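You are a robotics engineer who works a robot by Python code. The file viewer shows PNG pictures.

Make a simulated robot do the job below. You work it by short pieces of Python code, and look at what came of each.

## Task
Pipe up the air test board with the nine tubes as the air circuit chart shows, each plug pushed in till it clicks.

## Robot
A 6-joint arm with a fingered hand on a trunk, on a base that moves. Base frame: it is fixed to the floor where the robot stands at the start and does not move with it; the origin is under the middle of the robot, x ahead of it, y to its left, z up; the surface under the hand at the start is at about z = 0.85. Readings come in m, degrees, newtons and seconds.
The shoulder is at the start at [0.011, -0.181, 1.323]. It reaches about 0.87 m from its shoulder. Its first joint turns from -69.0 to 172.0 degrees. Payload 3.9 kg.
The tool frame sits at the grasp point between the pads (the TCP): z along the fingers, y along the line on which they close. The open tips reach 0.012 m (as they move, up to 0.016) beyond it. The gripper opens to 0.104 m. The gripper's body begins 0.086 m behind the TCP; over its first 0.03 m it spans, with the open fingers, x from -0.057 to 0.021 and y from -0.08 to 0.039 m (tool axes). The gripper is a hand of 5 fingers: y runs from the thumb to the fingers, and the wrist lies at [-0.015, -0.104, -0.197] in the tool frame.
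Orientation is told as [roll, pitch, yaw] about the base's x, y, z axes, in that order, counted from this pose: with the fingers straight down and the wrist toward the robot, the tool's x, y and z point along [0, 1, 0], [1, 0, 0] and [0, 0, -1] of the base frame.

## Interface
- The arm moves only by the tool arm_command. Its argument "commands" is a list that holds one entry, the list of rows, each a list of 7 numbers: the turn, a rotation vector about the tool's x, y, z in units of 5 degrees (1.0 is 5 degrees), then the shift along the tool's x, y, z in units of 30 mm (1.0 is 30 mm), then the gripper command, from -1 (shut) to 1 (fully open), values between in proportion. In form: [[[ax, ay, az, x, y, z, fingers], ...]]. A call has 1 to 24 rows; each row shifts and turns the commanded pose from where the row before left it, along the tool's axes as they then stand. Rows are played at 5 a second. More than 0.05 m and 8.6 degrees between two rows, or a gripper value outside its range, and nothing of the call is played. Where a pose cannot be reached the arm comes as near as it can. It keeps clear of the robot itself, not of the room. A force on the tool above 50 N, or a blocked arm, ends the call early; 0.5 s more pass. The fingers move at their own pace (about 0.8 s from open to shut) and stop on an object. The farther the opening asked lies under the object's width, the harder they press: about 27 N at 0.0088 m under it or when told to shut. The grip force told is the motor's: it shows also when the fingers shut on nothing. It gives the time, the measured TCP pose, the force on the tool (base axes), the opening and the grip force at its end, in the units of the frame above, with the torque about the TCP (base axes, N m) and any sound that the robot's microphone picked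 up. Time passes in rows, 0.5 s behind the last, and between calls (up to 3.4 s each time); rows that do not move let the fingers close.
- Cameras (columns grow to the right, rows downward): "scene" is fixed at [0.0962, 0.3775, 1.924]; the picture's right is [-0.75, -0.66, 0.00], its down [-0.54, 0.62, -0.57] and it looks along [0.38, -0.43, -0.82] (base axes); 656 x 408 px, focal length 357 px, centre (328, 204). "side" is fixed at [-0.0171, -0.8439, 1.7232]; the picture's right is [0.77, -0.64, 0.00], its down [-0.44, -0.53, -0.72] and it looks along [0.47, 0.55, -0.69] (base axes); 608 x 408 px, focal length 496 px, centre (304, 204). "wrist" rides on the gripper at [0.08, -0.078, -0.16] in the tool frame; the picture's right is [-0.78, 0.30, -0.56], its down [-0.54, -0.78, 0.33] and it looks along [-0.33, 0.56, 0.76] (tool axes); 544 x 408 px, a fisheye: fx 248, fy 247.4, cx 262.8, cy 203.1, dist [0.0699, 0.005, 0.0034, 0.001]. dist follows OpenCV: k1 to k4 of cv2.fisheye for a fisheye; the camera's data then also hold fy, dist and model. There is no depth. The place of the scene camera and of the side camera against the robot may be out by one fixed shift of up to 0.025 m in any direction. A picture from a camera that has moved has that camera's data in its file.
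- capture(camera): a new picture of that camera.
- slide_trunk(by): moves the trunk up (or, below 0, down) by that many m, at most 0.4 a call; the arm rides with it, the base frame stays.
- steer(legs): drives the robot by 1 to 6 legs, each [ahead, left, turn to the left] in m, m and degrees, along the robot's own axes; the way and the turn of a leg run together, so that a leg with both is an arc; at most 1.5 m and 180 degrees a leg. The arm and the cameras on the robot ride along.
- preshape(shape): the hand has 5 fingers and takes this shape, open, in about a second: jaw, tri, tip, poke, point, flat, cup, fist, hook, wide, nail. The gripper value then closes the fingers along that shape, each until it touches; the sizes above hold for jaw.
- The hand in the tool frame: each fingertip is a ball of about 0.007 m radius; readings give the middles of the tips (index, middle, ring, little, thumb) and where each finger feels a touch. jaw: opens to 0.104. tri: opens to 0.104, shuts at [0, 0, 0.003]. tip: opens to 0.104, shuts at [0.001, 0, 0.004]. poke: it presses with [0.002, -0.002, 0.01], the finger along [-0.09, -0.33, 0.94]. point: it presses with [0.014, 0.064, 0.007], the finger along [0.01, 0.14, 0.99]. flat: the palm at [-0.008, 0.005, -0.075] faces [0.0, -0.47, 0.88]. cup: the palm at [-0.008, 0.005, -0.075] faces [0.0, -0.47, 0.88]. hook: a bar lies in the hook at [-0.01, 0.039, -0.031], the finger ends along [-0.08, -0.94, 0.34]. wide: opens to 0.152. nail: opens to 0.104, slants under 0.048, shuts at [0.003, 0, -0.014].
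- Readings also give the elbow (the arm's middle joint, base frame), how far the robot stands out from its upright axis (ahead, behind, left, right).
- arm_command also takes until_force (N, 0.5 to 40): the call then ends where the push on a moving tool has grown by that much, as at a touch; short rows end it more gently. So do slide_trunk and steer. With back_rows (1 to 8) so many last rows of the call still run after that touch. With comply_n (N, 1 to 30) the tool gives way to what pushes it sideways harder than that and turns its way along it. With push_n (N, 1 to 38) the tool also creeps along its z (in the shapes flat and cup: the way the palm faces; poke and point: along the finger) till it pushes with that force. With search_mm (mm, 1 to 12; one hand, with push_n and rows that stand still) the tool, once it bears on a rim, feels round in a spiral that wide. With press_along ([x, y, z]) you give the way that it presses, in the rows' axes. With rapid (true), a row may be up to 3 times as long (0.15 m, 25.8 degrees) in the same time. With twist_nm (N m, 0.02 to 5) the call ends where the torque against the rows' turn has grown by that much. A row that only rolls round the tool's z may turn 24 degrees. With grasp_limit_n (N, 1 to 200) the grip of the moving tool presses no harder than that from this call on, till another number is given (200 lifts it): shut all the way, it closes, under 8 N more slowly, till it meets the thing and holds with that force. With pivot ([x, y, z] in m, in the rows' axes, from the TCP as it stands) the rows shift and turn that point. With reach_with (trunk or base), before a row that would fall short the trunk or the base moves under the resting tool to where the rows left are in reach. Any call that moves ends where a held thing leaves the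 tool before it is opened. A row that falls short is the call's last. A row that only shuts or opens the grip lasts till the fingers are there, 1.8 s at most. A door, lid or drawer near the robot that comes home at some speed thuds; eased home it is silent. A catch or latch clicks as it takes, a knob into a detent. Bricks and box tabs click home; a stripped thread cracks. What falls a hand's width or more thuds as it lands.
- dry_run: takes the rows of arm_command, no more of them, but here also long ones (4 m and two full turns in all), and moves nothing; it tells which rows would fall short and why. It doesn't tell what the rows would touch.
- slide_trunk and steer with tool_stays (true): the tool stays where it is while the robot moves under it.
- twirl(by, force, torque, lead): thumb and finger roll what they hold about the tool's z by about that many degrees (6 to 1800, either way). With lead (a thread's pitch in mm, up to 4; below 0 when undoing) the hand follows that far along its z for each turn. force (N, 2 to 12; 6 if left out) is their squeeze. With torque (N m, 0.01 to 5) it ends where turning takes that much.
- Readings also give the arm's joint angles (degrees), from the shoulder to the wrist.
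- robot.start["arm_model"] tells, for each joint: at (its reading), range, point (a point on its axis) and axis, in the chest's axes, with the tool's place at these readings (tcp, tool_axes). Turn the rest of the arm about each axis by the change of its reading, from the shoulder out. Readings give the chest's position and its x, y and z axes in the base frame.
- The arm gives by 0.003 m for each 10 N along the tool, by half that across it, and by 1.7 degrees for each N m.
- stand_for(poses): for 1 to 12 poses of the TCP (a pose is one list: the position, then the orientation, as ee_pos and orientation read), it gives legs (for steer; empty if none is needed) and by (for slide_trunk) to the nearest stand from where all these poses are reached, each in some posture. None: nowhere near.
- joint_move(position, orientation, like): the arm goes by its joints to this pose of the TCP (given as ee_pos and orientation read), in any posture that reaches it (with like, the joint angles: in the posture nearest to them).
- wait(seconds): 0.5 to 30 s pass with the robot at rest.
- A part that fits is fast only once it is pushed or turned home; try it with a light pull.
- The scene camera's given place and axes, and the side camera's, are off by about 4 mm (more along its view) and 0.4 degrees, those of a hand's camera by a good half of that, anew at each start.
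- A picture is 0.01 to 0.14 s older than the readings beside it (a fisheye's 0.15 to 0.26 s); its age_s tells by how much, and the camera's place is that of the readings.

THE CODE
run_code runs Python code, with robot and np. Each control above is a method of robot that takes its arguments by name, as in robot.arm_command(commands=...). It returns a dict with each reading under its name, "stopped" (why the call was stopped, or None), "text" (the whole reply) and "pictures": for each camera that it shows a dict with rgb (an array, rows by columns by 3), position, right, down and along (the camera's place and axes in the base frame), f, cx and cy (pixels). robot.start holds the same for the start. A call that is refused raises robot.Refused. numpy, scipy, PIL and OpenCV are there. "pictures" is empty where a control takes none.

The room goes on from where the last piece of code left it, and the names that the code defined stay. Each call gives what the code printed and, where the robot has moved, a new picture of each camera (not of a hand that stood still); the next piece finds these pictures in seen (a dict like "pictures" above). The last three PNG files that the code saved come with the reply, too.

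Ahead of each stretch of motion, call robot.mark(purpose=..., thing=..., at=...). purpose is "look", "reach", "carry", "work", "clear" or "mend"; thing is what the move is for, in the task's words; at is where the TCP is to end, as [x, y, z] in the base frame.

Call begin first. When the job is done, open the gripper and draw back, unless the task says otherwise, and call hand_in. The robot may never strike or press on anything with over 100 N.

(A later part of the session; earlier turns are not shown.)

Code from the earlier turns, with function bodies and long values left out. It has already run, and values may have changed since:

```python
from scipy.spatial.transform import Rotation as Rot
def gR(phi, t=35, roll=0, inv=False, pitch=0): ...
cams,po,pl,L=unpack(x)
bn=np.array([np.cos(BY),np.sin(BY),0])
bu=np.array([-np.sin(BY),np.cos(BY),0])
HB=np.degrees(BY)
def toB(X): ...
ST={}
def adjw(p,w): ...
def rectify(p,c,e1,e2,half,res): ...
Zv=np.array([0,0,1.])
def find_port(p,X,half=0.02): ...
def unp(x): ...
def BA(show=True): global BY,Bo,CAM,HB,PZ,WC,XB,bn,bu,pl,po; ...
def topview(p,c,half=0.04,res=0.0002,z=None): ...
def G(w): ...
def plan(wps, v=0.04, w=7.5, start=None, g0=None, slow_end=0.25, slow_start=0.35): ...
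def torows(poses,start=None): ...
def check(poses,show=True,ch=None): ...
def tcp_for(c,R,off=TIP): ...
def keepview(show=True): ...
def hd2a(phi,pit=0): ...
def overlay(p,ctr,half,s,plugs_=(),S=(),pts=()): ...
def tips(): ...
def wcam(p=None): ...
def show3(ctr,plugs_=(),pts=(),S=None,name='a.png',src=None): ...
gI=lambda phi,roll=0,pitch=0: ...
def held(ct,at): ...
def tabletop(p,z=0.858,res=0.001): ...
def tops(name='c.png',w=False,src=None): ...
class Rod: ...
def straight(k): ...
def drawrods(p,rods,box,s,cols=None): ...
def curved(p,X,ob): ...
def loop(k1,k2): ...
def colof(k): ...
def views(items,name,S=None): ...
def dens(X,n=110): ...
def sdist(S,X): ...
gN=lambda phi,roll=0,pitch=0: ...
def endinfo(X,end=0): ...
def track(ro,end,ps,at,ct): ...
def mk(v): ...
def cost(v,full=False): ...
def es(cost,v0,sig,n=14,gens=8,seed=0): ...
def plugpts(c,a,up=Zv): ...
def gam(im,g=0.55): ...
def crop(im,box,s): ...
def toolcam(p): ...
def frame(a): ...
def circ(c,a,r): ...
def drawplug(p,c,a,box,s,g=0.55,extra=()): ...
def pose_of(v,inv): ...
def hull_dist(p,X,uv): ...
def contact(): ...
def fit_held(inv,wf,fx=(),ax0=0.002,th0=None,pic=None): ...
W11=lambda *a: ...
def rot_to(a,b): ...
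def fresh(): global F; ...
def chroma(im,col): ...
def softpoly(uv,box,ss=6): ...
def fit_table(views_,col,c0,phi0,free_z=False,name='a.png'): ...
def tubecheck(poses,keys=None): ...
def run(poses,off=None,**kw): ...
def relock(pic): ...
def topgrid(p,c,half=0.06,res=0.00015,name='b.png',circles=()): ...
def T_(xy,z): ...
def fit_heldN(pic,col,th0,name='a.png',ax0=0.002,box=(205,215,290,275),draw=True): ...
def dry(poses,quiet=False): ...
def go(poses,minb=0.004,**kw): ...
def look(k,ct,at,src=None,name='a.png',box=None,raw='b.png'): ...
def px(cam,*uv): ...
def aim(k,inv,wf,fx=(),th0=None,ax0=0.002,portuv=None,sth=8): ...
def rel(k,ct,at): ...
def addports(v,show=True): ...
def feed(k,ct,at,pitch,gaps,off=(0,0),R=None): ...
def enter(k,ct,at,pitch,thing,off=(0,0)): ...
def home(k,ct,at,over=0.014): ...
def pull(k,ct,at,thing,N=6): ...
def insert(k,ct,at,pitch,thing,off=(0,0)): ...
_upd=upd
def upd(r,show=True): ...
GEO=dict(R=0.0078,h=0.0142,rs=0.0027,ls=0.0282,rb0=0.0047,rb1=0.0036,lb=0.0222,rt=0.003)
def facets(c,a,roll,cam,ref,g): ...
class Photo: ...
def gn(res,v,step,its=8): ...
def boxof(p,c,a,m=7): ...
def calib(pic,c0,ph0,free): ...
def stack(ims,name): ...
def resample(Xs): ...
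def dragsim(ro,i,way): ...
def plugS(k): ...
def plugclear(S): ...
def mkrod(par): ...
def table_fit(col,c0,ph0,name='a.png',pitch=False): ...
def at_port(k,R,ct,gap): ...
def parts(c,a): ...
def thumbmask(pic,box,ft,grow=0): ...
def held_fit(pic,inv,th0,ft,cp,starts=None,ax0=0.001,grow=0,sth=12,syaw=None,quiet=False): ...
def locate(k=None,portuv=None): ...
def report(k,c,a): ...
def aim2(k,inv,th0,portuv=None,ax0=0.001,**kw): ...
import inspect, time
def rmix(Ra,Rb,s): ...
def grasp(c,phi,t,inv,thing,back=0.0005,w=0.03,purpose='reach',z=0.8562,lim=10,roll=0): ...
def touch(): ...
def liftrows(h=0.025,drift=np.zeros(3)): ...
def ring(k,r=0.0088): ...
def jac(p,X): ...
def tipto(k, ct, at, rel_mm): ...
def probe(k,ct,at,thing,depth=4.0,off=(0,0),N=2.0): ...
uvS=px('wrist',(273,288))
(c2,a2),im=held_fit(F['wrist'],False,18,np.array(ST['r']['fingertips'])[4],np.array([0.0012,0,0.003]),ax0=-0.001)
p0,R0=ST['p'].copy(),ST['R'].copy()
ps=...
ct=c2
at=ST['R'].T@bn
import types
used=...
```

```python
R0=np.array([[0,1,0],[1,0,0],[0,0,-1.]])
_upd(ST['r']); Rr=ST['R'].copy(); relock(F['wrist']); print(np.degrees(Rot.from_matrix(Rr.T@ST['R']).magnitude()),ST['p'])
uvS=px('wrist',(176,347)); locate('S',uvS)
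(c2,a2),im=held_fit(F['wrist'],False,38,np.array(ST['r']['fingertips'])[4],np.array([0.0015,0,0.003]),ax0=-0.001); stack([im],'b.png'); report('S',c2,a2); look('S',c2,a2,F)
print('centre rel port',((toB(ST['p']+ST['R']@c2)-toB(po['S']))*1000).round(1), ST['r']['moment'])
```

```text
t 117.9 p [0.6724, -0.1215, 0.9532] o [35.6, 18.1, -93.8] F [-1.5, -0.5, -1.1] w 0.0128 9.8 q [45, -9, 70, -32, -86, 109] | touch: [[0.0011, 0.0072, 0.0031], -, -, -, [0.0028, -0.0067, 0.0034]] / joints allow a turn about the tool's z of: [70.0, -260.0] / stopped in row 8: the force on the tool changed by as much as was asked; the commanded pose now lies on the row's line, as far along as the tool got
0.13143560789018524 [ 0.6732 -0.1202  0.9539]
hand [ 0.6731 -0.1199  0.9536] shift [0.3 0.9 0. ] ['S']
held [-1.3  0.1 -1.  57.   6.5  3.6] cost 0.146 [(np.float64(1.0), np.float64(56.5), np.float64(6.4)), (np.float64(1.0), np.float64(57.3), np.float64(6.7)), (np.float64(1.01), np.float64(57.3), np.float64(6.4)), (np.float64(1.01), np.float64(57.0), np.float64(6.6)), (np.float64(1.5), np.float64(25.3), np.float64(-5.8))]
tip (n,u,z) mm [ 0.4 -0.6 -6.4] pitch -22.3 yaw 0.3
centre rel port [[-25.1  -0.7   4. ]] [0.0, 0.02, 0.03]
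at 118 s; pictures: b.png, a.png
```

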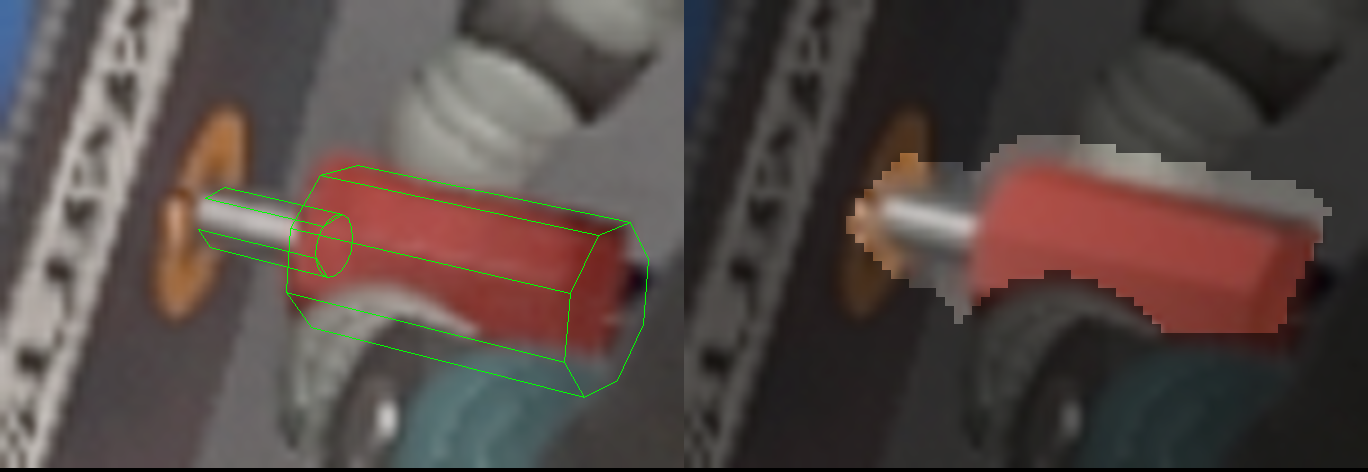

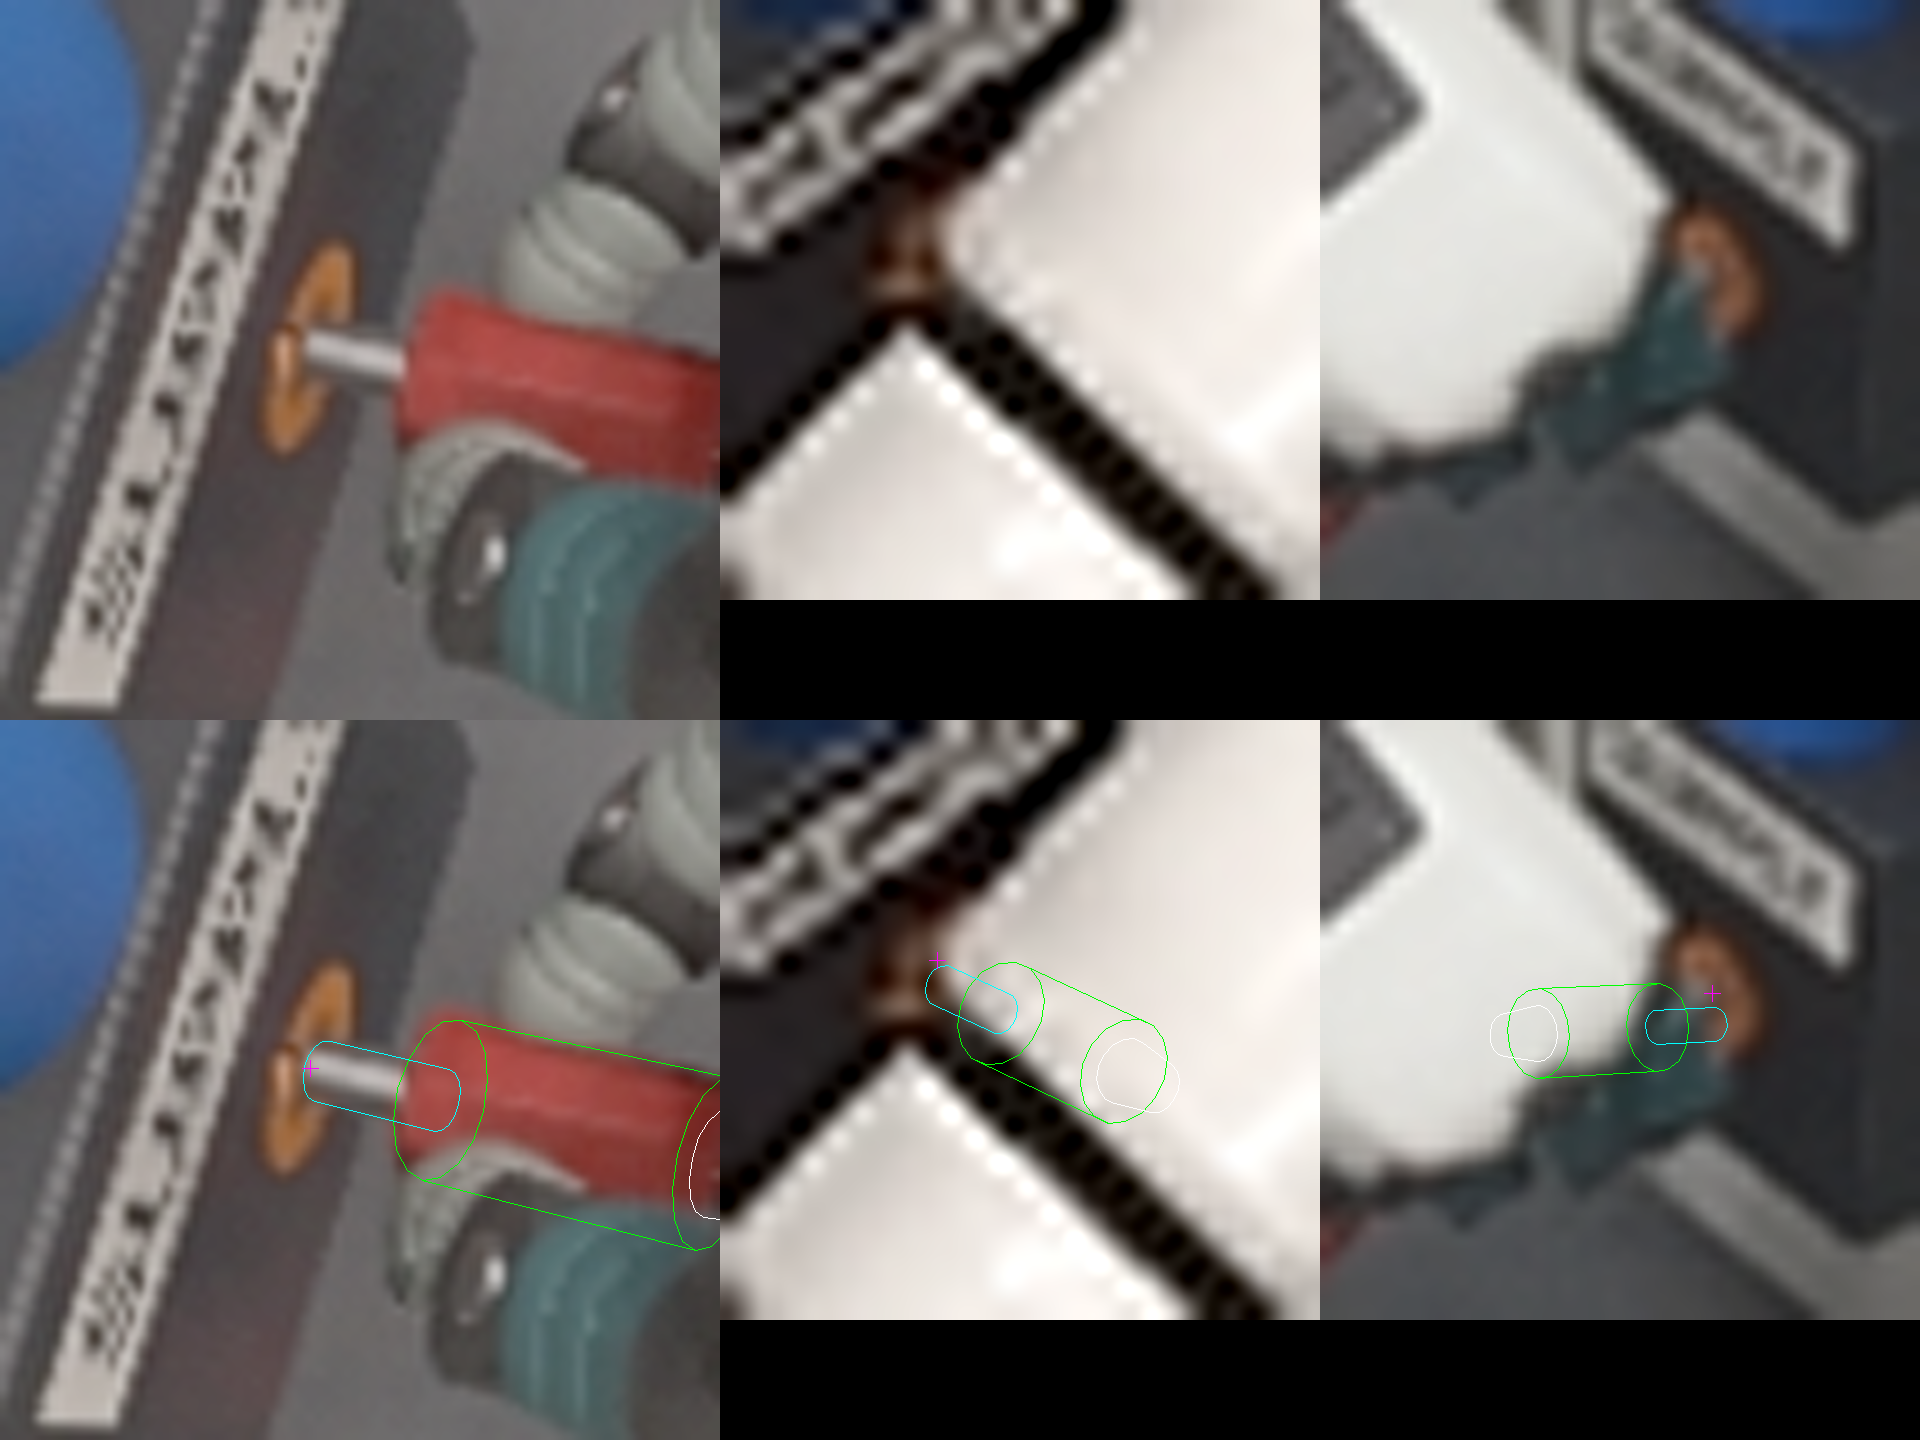

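```python
def eng_fit(k,inv,cp,ax0=0.0,sp=0.0012):
    pic=F['wrist']; tc=toolcam(pic); box=(228,214,286,272) if inv else (212,220,288,272); ft=np.array(ST['r']['fingertips'])[4]
    Ph=Photo(tc,box,thumbmask(pic,box,ft,0)); pt=ST['R'].T@(po[k]-ST['p']); ut,zt=ST['R'].T@bu,ST['R'].T@Zv
    def un(v):
        c=np.array(v[:3])*0.001; m=pt+(ut*v[3]+zt*v[4])*0.001; L=np.linalg.norm(m-c); return c,(m-c)/L,v[5],dict(GEO,ls=float(np.clip(L,0.0145,0.0272)))
    def res(v):
        c,a,ro,g=un(v); d=c-cp-[0,0.0005,0]
        return np.r_[Ph.res(c,a,ro,g),(d@a-ax0)/0.003,(d-a*(d@a))/sp,v[3]/0.5,v[4]/0.5]
    out=[]
    for dz,ro in ((0,0),(2.5,-8),(-2.5,8),(0,22)):
        v=np.r_[cp*1000+[0,0.7,0]+zt*dz,0,0,ro]
        for j in range(3): Ph.prep(*un(v),dil=3 if j==0 else 2); v,cs,sd_=gn(res,v,[0.2,0.15,0.25,0.2,0.2,2],its=6)
        out.append((cs/Ph.W.sum(),v))
    v=min(out,key=lambda o:o[0])[1]; Ph.prep(*un(v)); o2=sorted([gn(res,w_,[0.2,0.15,0.25,0.2,0.2,2],its=8)[1::-1] for _,w_ in out],key=lambda o:o[0])
    for cs,w_ in o2: print('  %.3f'%(cs/Ph.W.sum()),w_.round(1),'centre rel port',((toB(ST['p']+ST['R']@un(w_)[0])-toB(po[k]))[0]*1000).round(1))
    v=o2[0][1]; stack([Ph.show(*un(v),sc=9)],'b.png'); c,a=un(v)[:2]; report(k,c,a); return c,a
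c2,a2=eng_fit('S',False,np.array([0.0015,0,0.003]))
```

```text
0.168 [-2.6  1.5  1.9  0.  -0.1  3.9] centre rel port [-24.5  -1.1   0.6]
  0.169 [-2.6  1.4  1.8  0.1  0.1 49.4] centre rel port [-24.5  -1.1   0.7]
  0.171 [-2.8  1.8  2.6  0.  -0.   3.2] centre rel port [-24.2  -1.2  -0.2]
  0.172 [-1.9  0.3 -0.6  0.   0.2  4.2] centre rel port [-25.3  -0.8   3.3]
tip (n,u,z) mm [ 3.   0.2 -0.2] pitch -1.8 yaw 2.6
at 118 s; pictures: b.png
```

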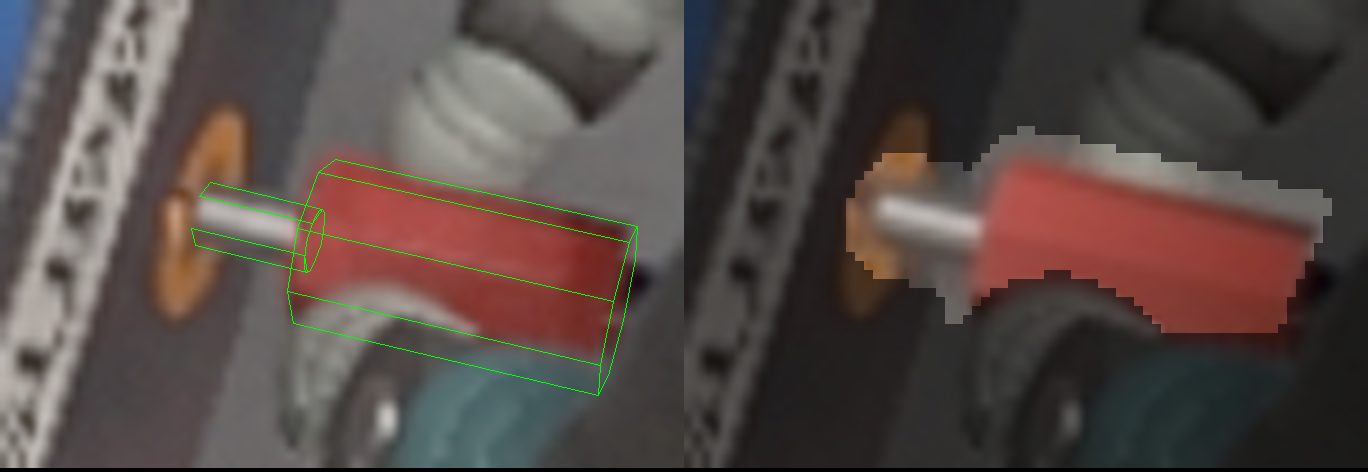

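```python
ct,at=c2,a2
pA,RA=ST['p'].copy(),ST['R'].copy()
ps=[(pA+(bn*n+(-Zv*1.2+bu*0.9)*s)*0.001,RA,-1) for n,s in ((0.3,0.6),(1.4,1),(2.7,1),(4.0,1),(5.3,1),(6.6,1),(7.9,1))]
r=go(ps,minb=0.002,until_force=6,grasp_limit_n=16); print(r['fingertips'][0],r['fingertips'][4],rel('S',ct,at))
fresh(); relock(F['wrist']); look('S',ct,at,F)
```

```text
rows 7 ikerr 0.0000 limit margin 15 maxdq 1 board 0.014 table 0.096 min j4 68 min|j6| 85 end [47, -8, 68, -31, -85, 110]
t 119.6 p [0.6763, -0.1206, 0.9555] o [36.1, 18.0, -93.7] F [3.5, -2.5, 4.5] w 0.012 16.0 q [46, -9, 70, -32, -86, 110] | touch: [[0.0012, 0.0051, 0.0043], -, -, -, [0.001, -0.0071, 0.0039]] / joints allow a turn about the tool's z of: [70.0, -260.0] / stopped in row 6: the force on the tool changed by as much as was asked; the commanded pose now lies on the row's line, as far along as the tool got
   off goal mm [-4.8 -1.1  3.1] deg [-0.1 -0.4 -0.2]
[0.002, 0.0072, 0.0021] [0.0001, -0.0123, 0.0015] [ 6.2 -0.4  1.9]
at 120 s; pictures: scene, wrist, side, a.png
```

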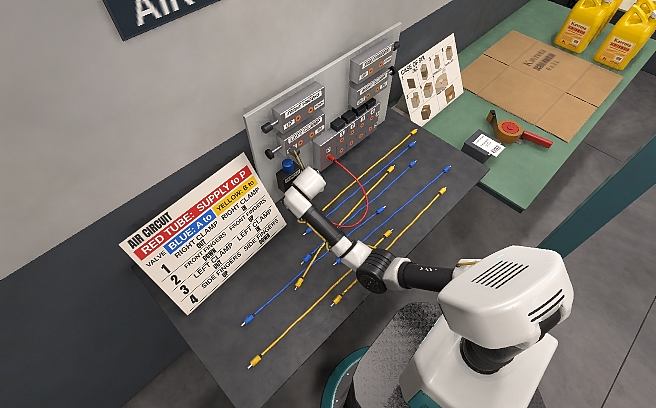

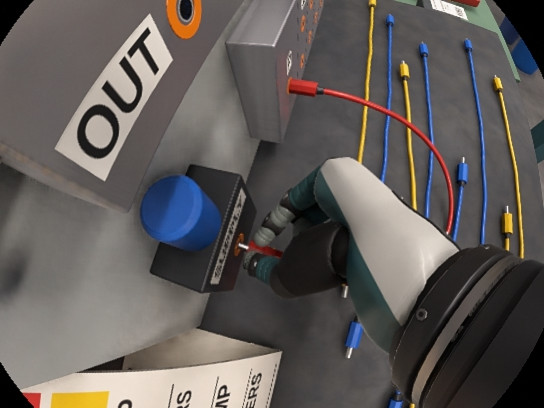

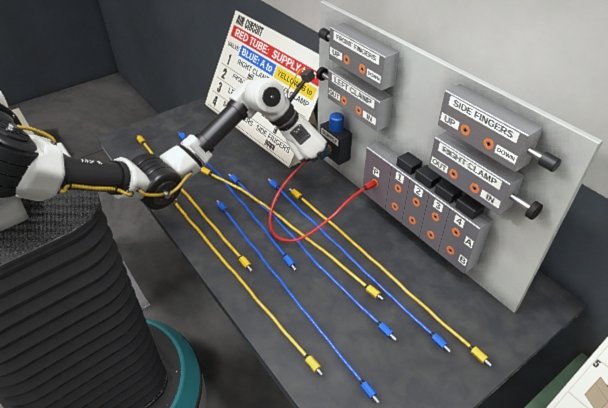

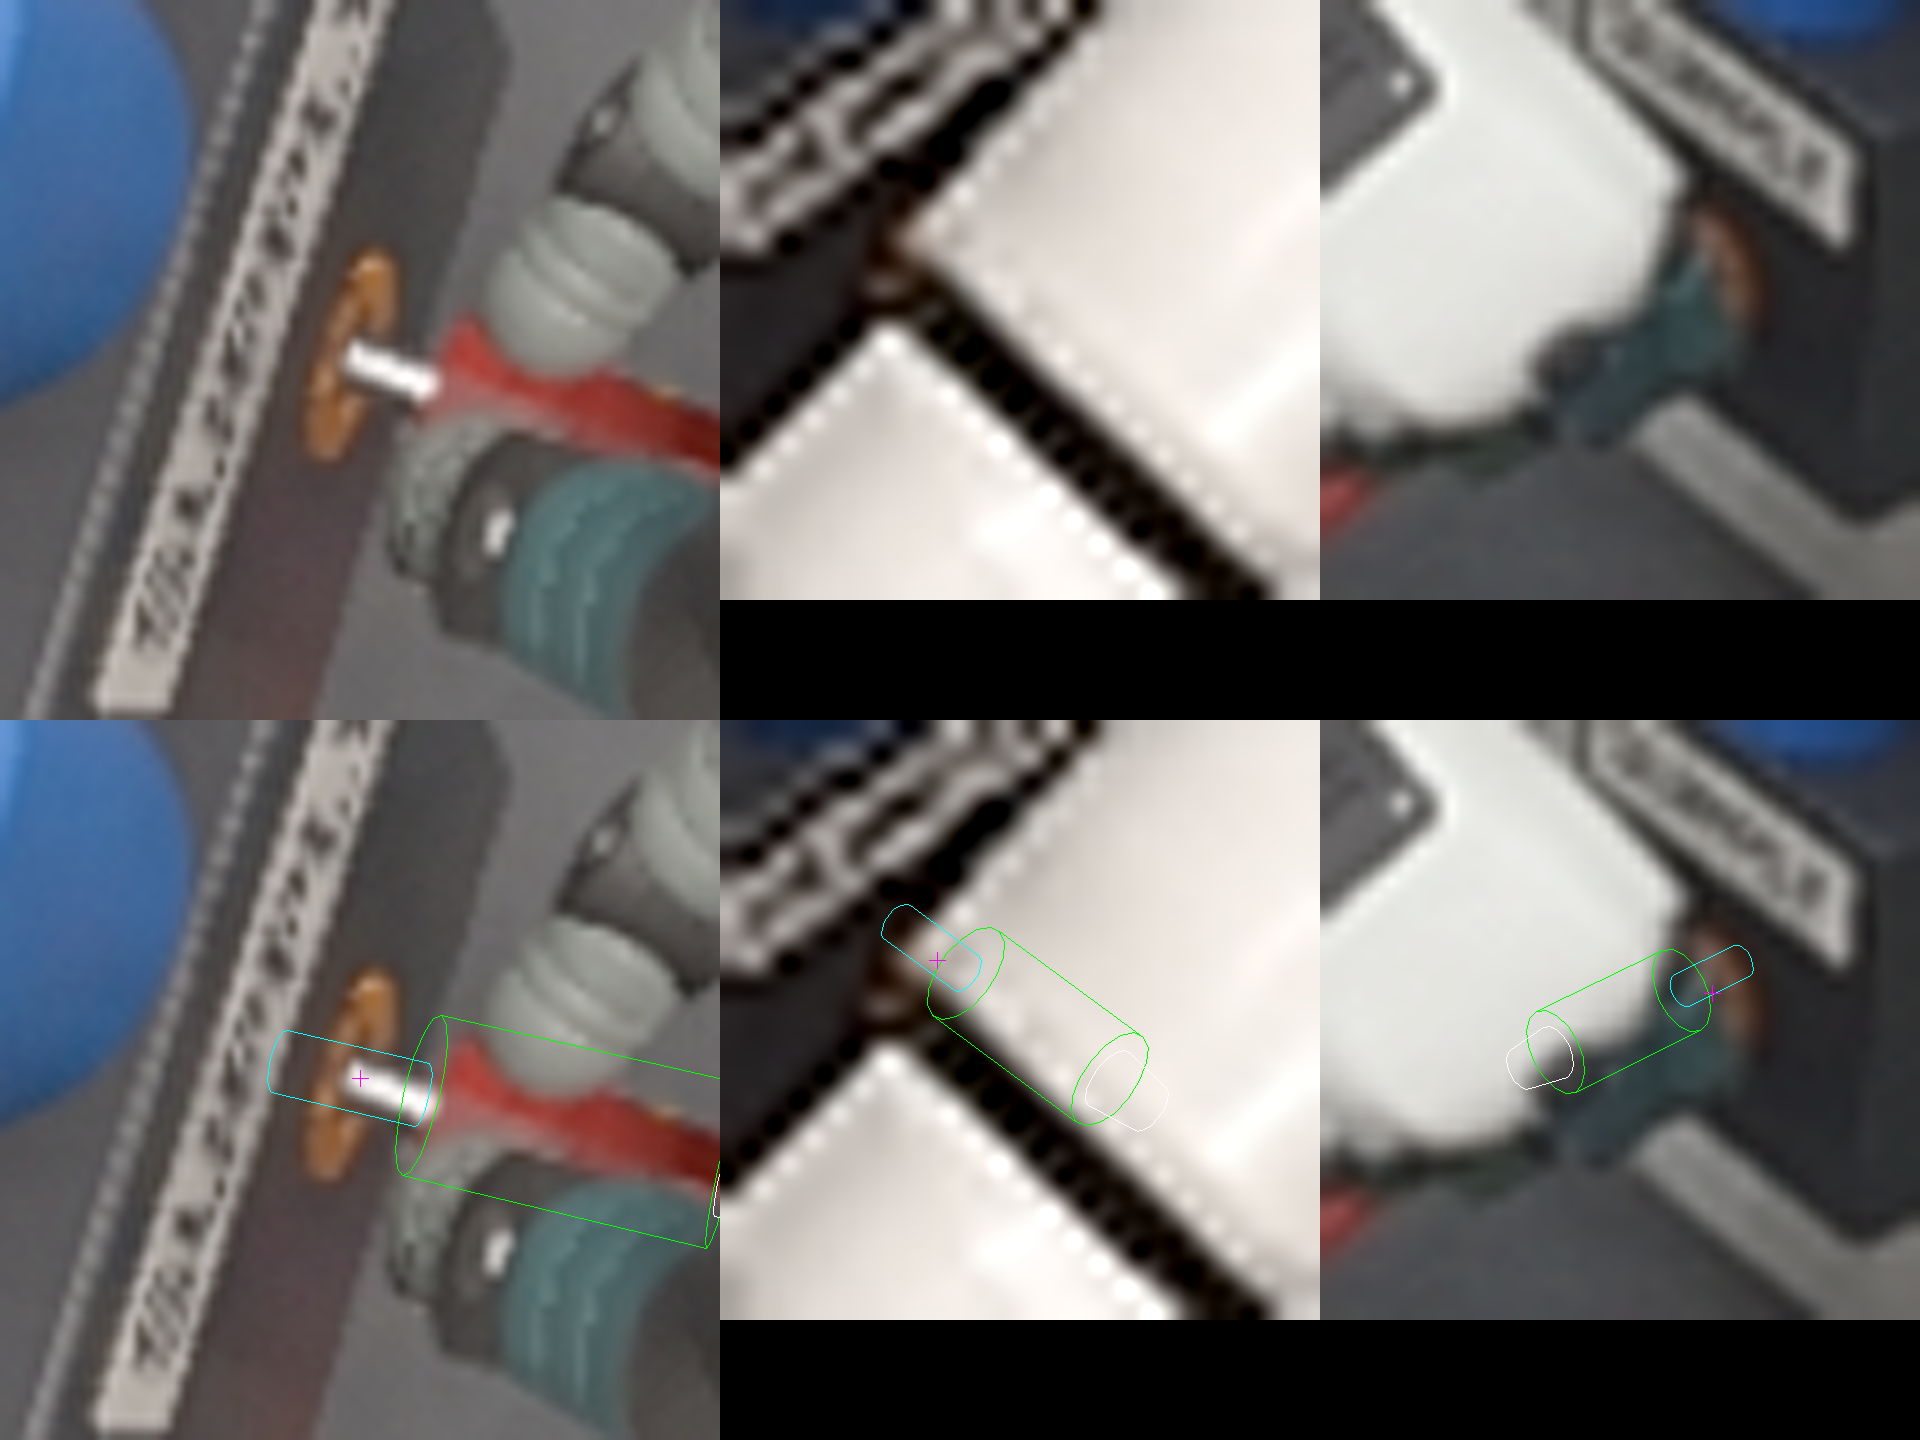

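```python
def bp(k,n,u=0,z=0): return po[k]+(bn*n+bu*u+Zv*z)*0.001
def relp(k,X): return ((toB(X)-toB(po[k]))[0]*1000).round(1)
TC=np.array([0.001,-0.0005,0.003])   # middle between the two tip centres
RA=gR(HB,36,14); off=np.array([-1,0.8,-2.3])*0.001; pA=ST['p']+off
print('tips now',relp('S',ST['p']+ST['R']@TC))
pB=bp('S',-47,-2.5,-5)-RA@TC
ps=[(pA,ST['R'],G(0.022)),(pA,ST['R'],G(0.026)),(pA+(pB-pA)*[0.3,0.3,0.1],rmix(ST['R'],RA,0.3),G(0.026)),(pA+(pB-pA)*[0.75,0.75,0.5],rmix(ST['R'],RA,0.7),G(0.026)),(pB,RA,G(0.026))]
robot.mark(purpose='work',thing='red tube plug into SUPPLY, fingers behind its shoulder',at=pB.tolist())
r=go(ps,minb=0.002,off=off)
fresh(); relock(F['wrist']); ct=ST['R'].T@(bp('S',-23.3)-ST['p']); at=ST['R'].T@bn; look('S',ct,at,F,box=(190,195,270,275))
```

```text
tips now [-16.9   1.1   5.4]
rows 5 ikerr 0.0000 limit margin 13 maxdq 3 board 0.019 table 0.089 min j4 70 min|j6| 85 end [40, -10, 77, -37, -86, 107]
t 123.5 p [0.6457, -0.1235, 0.9447] o [35.3, 13.9, -93.9] F [0.1, -0.3, 0.3] w 0.0259 0.1 q [40, -10, 76, -37, -87, 107] | joints allow a turn about the tool's z of: [70.0, -270.0]
   off goal mm [-1.2 -2.5 -1.5] deg [-0.1  0.7 -0.1]
at 124 s; pictures: scene, wrist, side, a.png
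```

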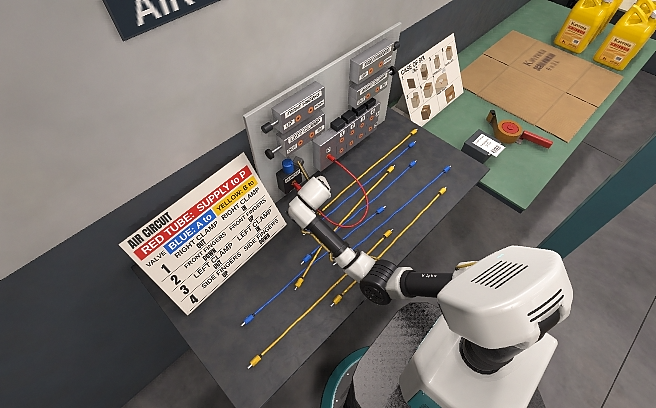

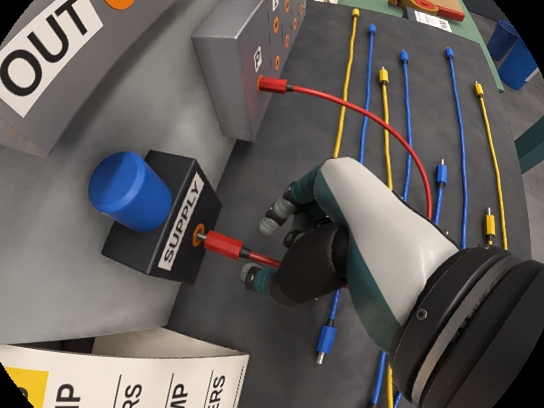

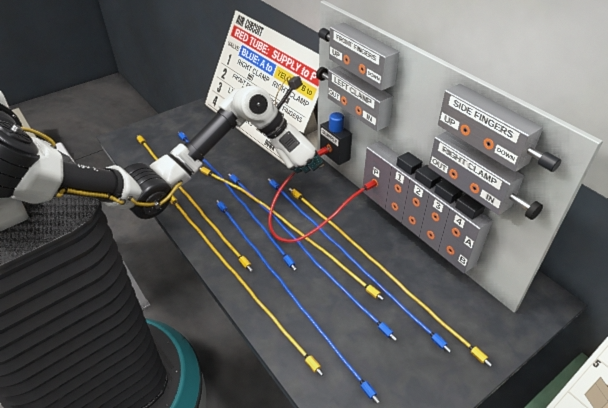

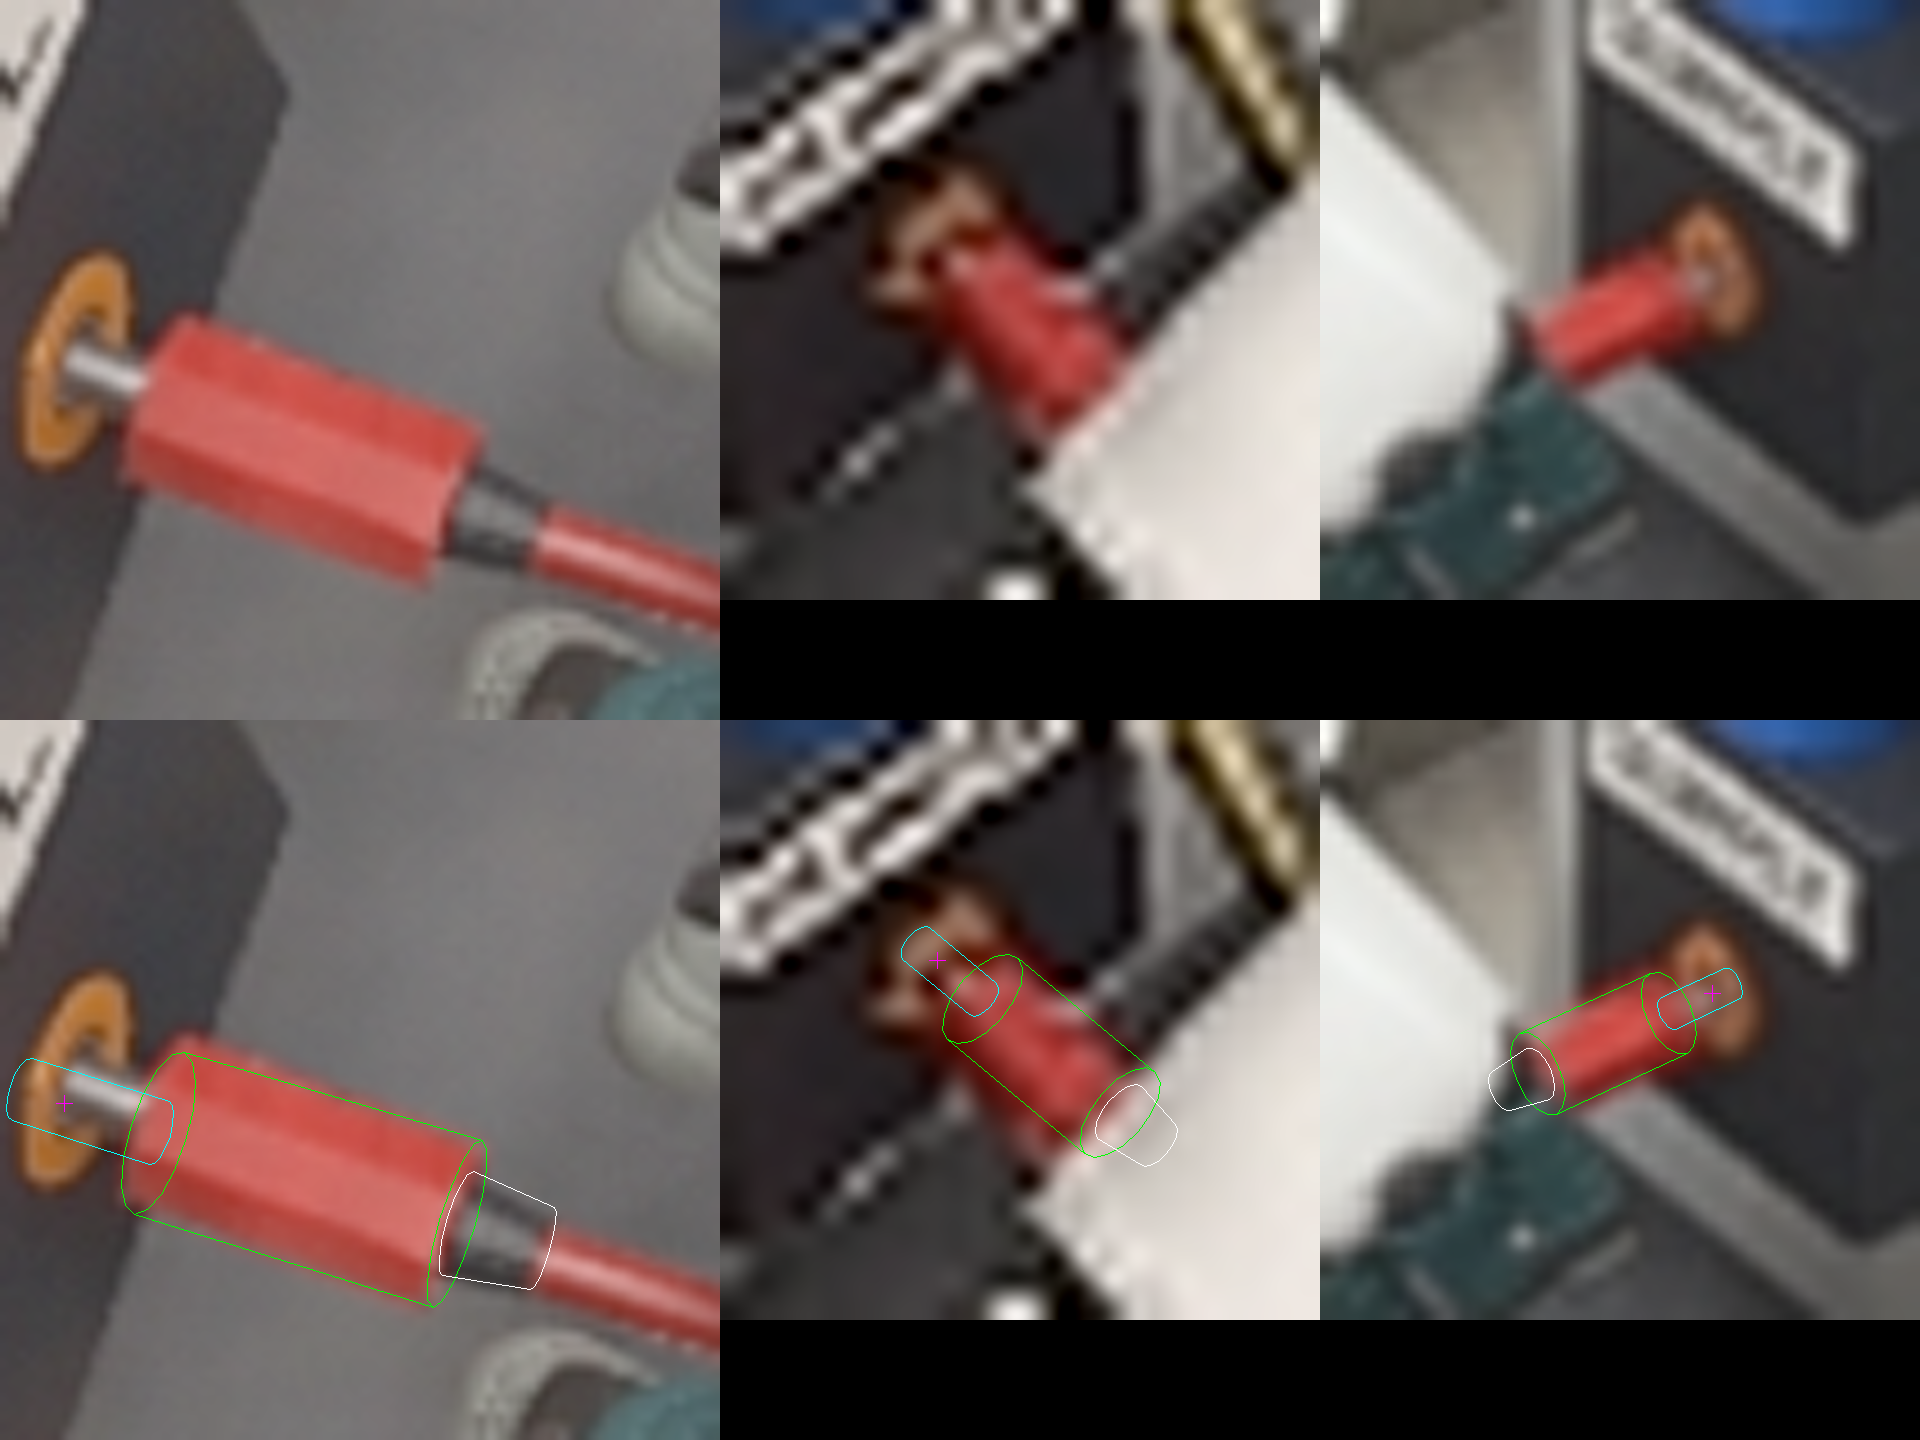

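```python
locate('S',px('wrist',(77,360))); RA=ST['R'].copy(); print('tips now',relp('S',ST['p']+RA@TC))
def tp_(k,n,u,z,R,g): return (bp(k,n,u,z)-R@TC,R,g)
ps=[tp_('S',-45.5,2.5,-6.6,RA,G(0.018)),tp_('S',-44.5,3.4,-7.0,RA,-1),tp_('S',-44.3,3.4,-7.0,RA,-1),tp_('S',-44,3.2,-6.8,RA,-1),tp_('S',-43,1.8,-4.2,RA,-1),tp_('S',-41.5,0.5,-1.8,RA,-1),tp_('S',-39.5,0.3,-1.3,RA,-1),tp_('S',-37.5,0.3,-1.3,RA,-1)]
robot.mark(purpose='work',thing='red tube plug into SUPPLY, pushed by its shoulder',at=(bp('S',-34)-RA@TC).tolist())
r=go(ps,minb=0.002,grasp_limit_n=12); print(r['fingertips'][0],r['fingertips'][4],relp('S',ST['p']+RA@TC))
fresh(); relock(F['wrist']); ct=ST['R'].T@(bp('S',-19)-ST['p']); at=ST['R'].T@bn; look('S',ct,at,F,box=(195,200,275,280))
```

```text
hand [ 0.6451 -0.1212  0.9439] shift [-0.1  2.2 -0.2] ['S']
tips now [-48.8  -2.8  -7.3]
rows 8 ikerr 0.0000 limit margin 12 maxdq 1 board 0.038 table 0.090 min j4 73 min|j6| 86 end [42, -10, 73, -37, -86, 108]
t 126.0 p [0.6541, -0.1205, 0.9489] o [34.9, 14.0, -94.1] F [-10.0, 0.3, -1.3] w 0.0036 12.0 q [43, -10, 73, -37, -87, 108] | touch: [[0.0031, 0.0061, 0.0035], -, -, -, [0.0006, -0.0029, 0.0029]] / joints allow a turn about the tool's z of: [70.0, -270.0]
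   off goal mm [-2.5 -1.7 -1.1] deg [ 0.2  0.4 -0.1]
[0.0011, 0.0087, 0.0041] [-0.0018, -0.0074, 0.0024] [-39.8  -1.5  -2.4]
at 126 s; pictures: scene, wrist, side, a.png
```

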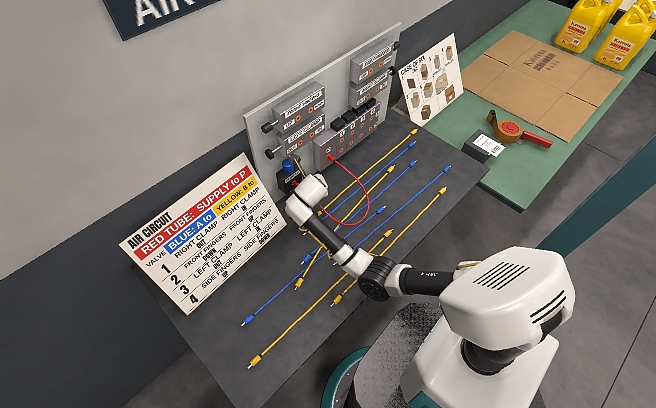

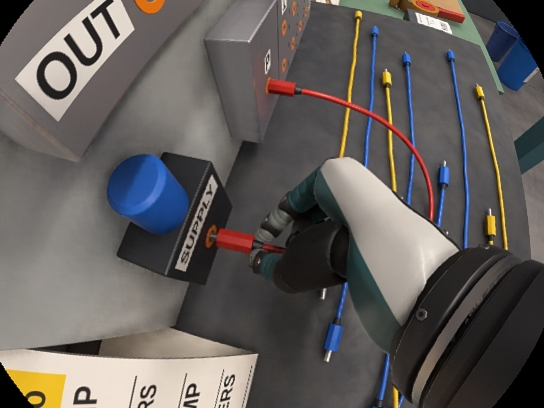

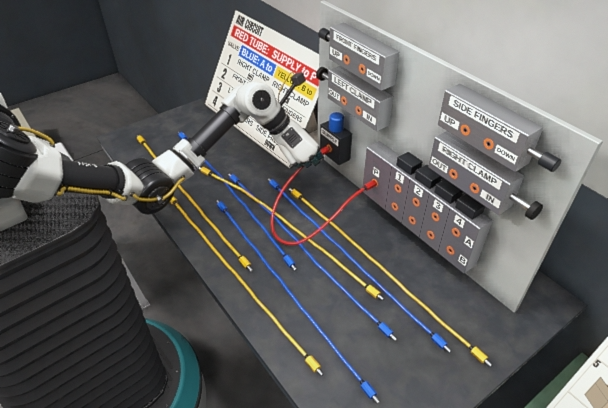

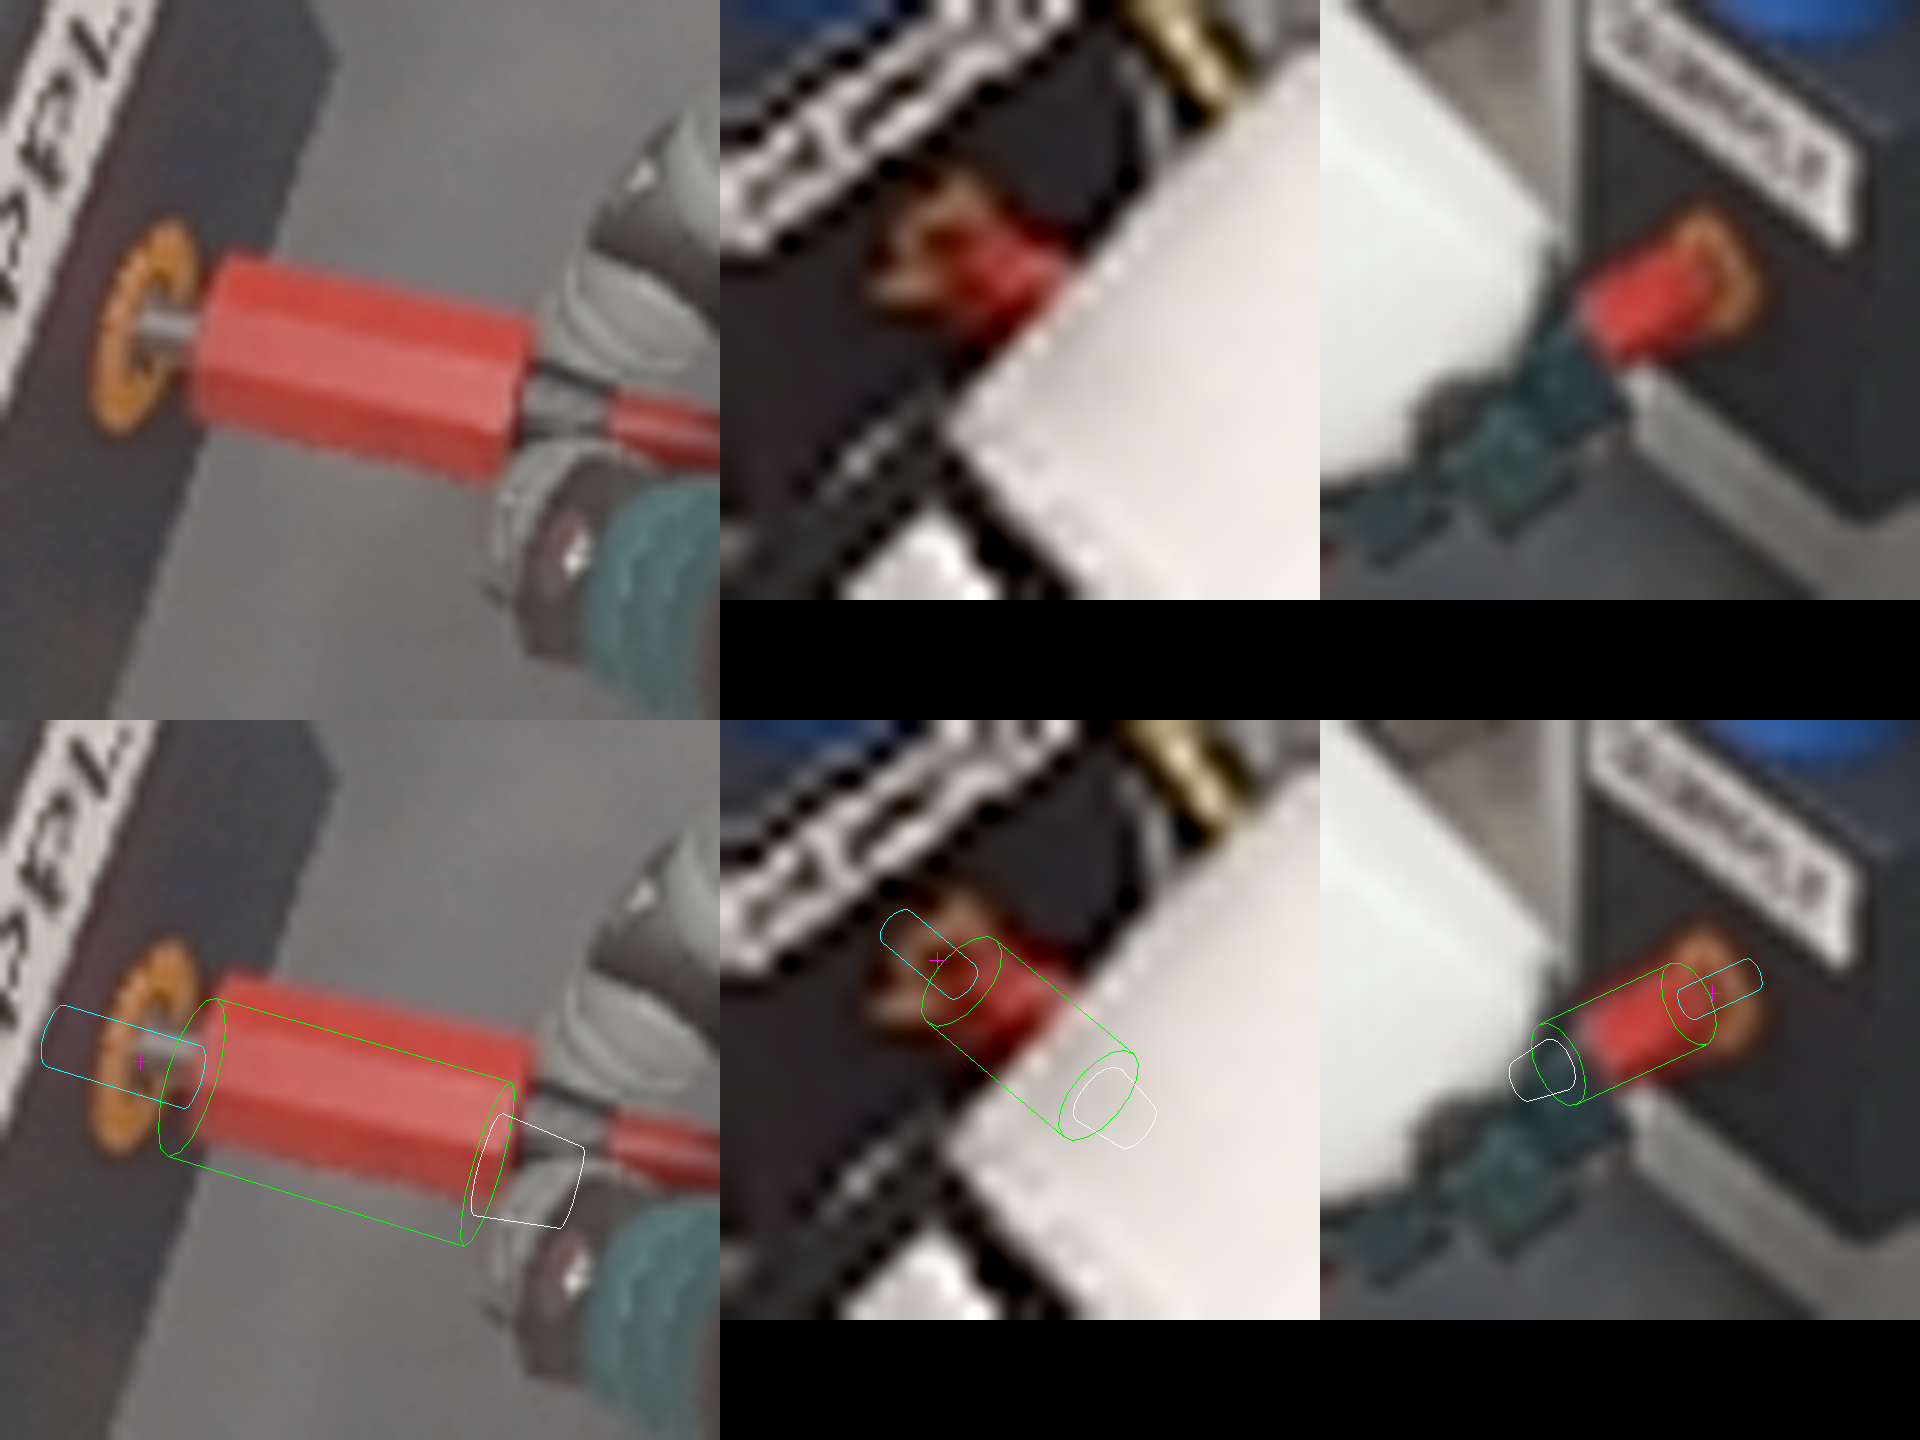

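```python
pA,RA=ST['p'].copy(),ST['R'].copy()
ps=[(pA+(bn*n+bu*u+Zv*z)*0.001,RA,-1) for n,u,z in ((1,1.5,0.3),(3,2.4,0.6),(5,2.4,0.6),(7,2.4,0.6),(8.5,2.4,0.6))]
r=run(ps,until_force=17); print(r['fingertips'][0],r['fingertips'][4],relp('S',ST['p']+RA@TC))
fresh(); relock(F['wrist']); ct=ST['R'].T@(bp('S',-13.9)-ST['p']); at=ST['R'].T@bn; look('S',ct,at,F,box=(195,200,275,280))
```

```text
t 127.3 p [0.6608, -0.1183, 0.949] o [34.8, 13.9, -94.2] F [-12.6, 0.1, -1.6] w 0.0038 11.8 q [44, -10, 70, -38, -86, 109] | touch: [[0.0033, 0.0069, 0.0053], -, -, -, [-0.0004, -0.0019, 0.0007]] / joints allow a turn about the tool's z of: [70.0, -260.0] / heard: snap
   off goal mm [-2.   0.1  0. ] deg [-0.   0.2  0. ]
[0.0011, 0.0087, 0.0041] [-0.0013, -0.0065, 0.0015] [-33.3   1.1  -2.3]
at 127 s; pictures: scene, wrist, side, a.png
```

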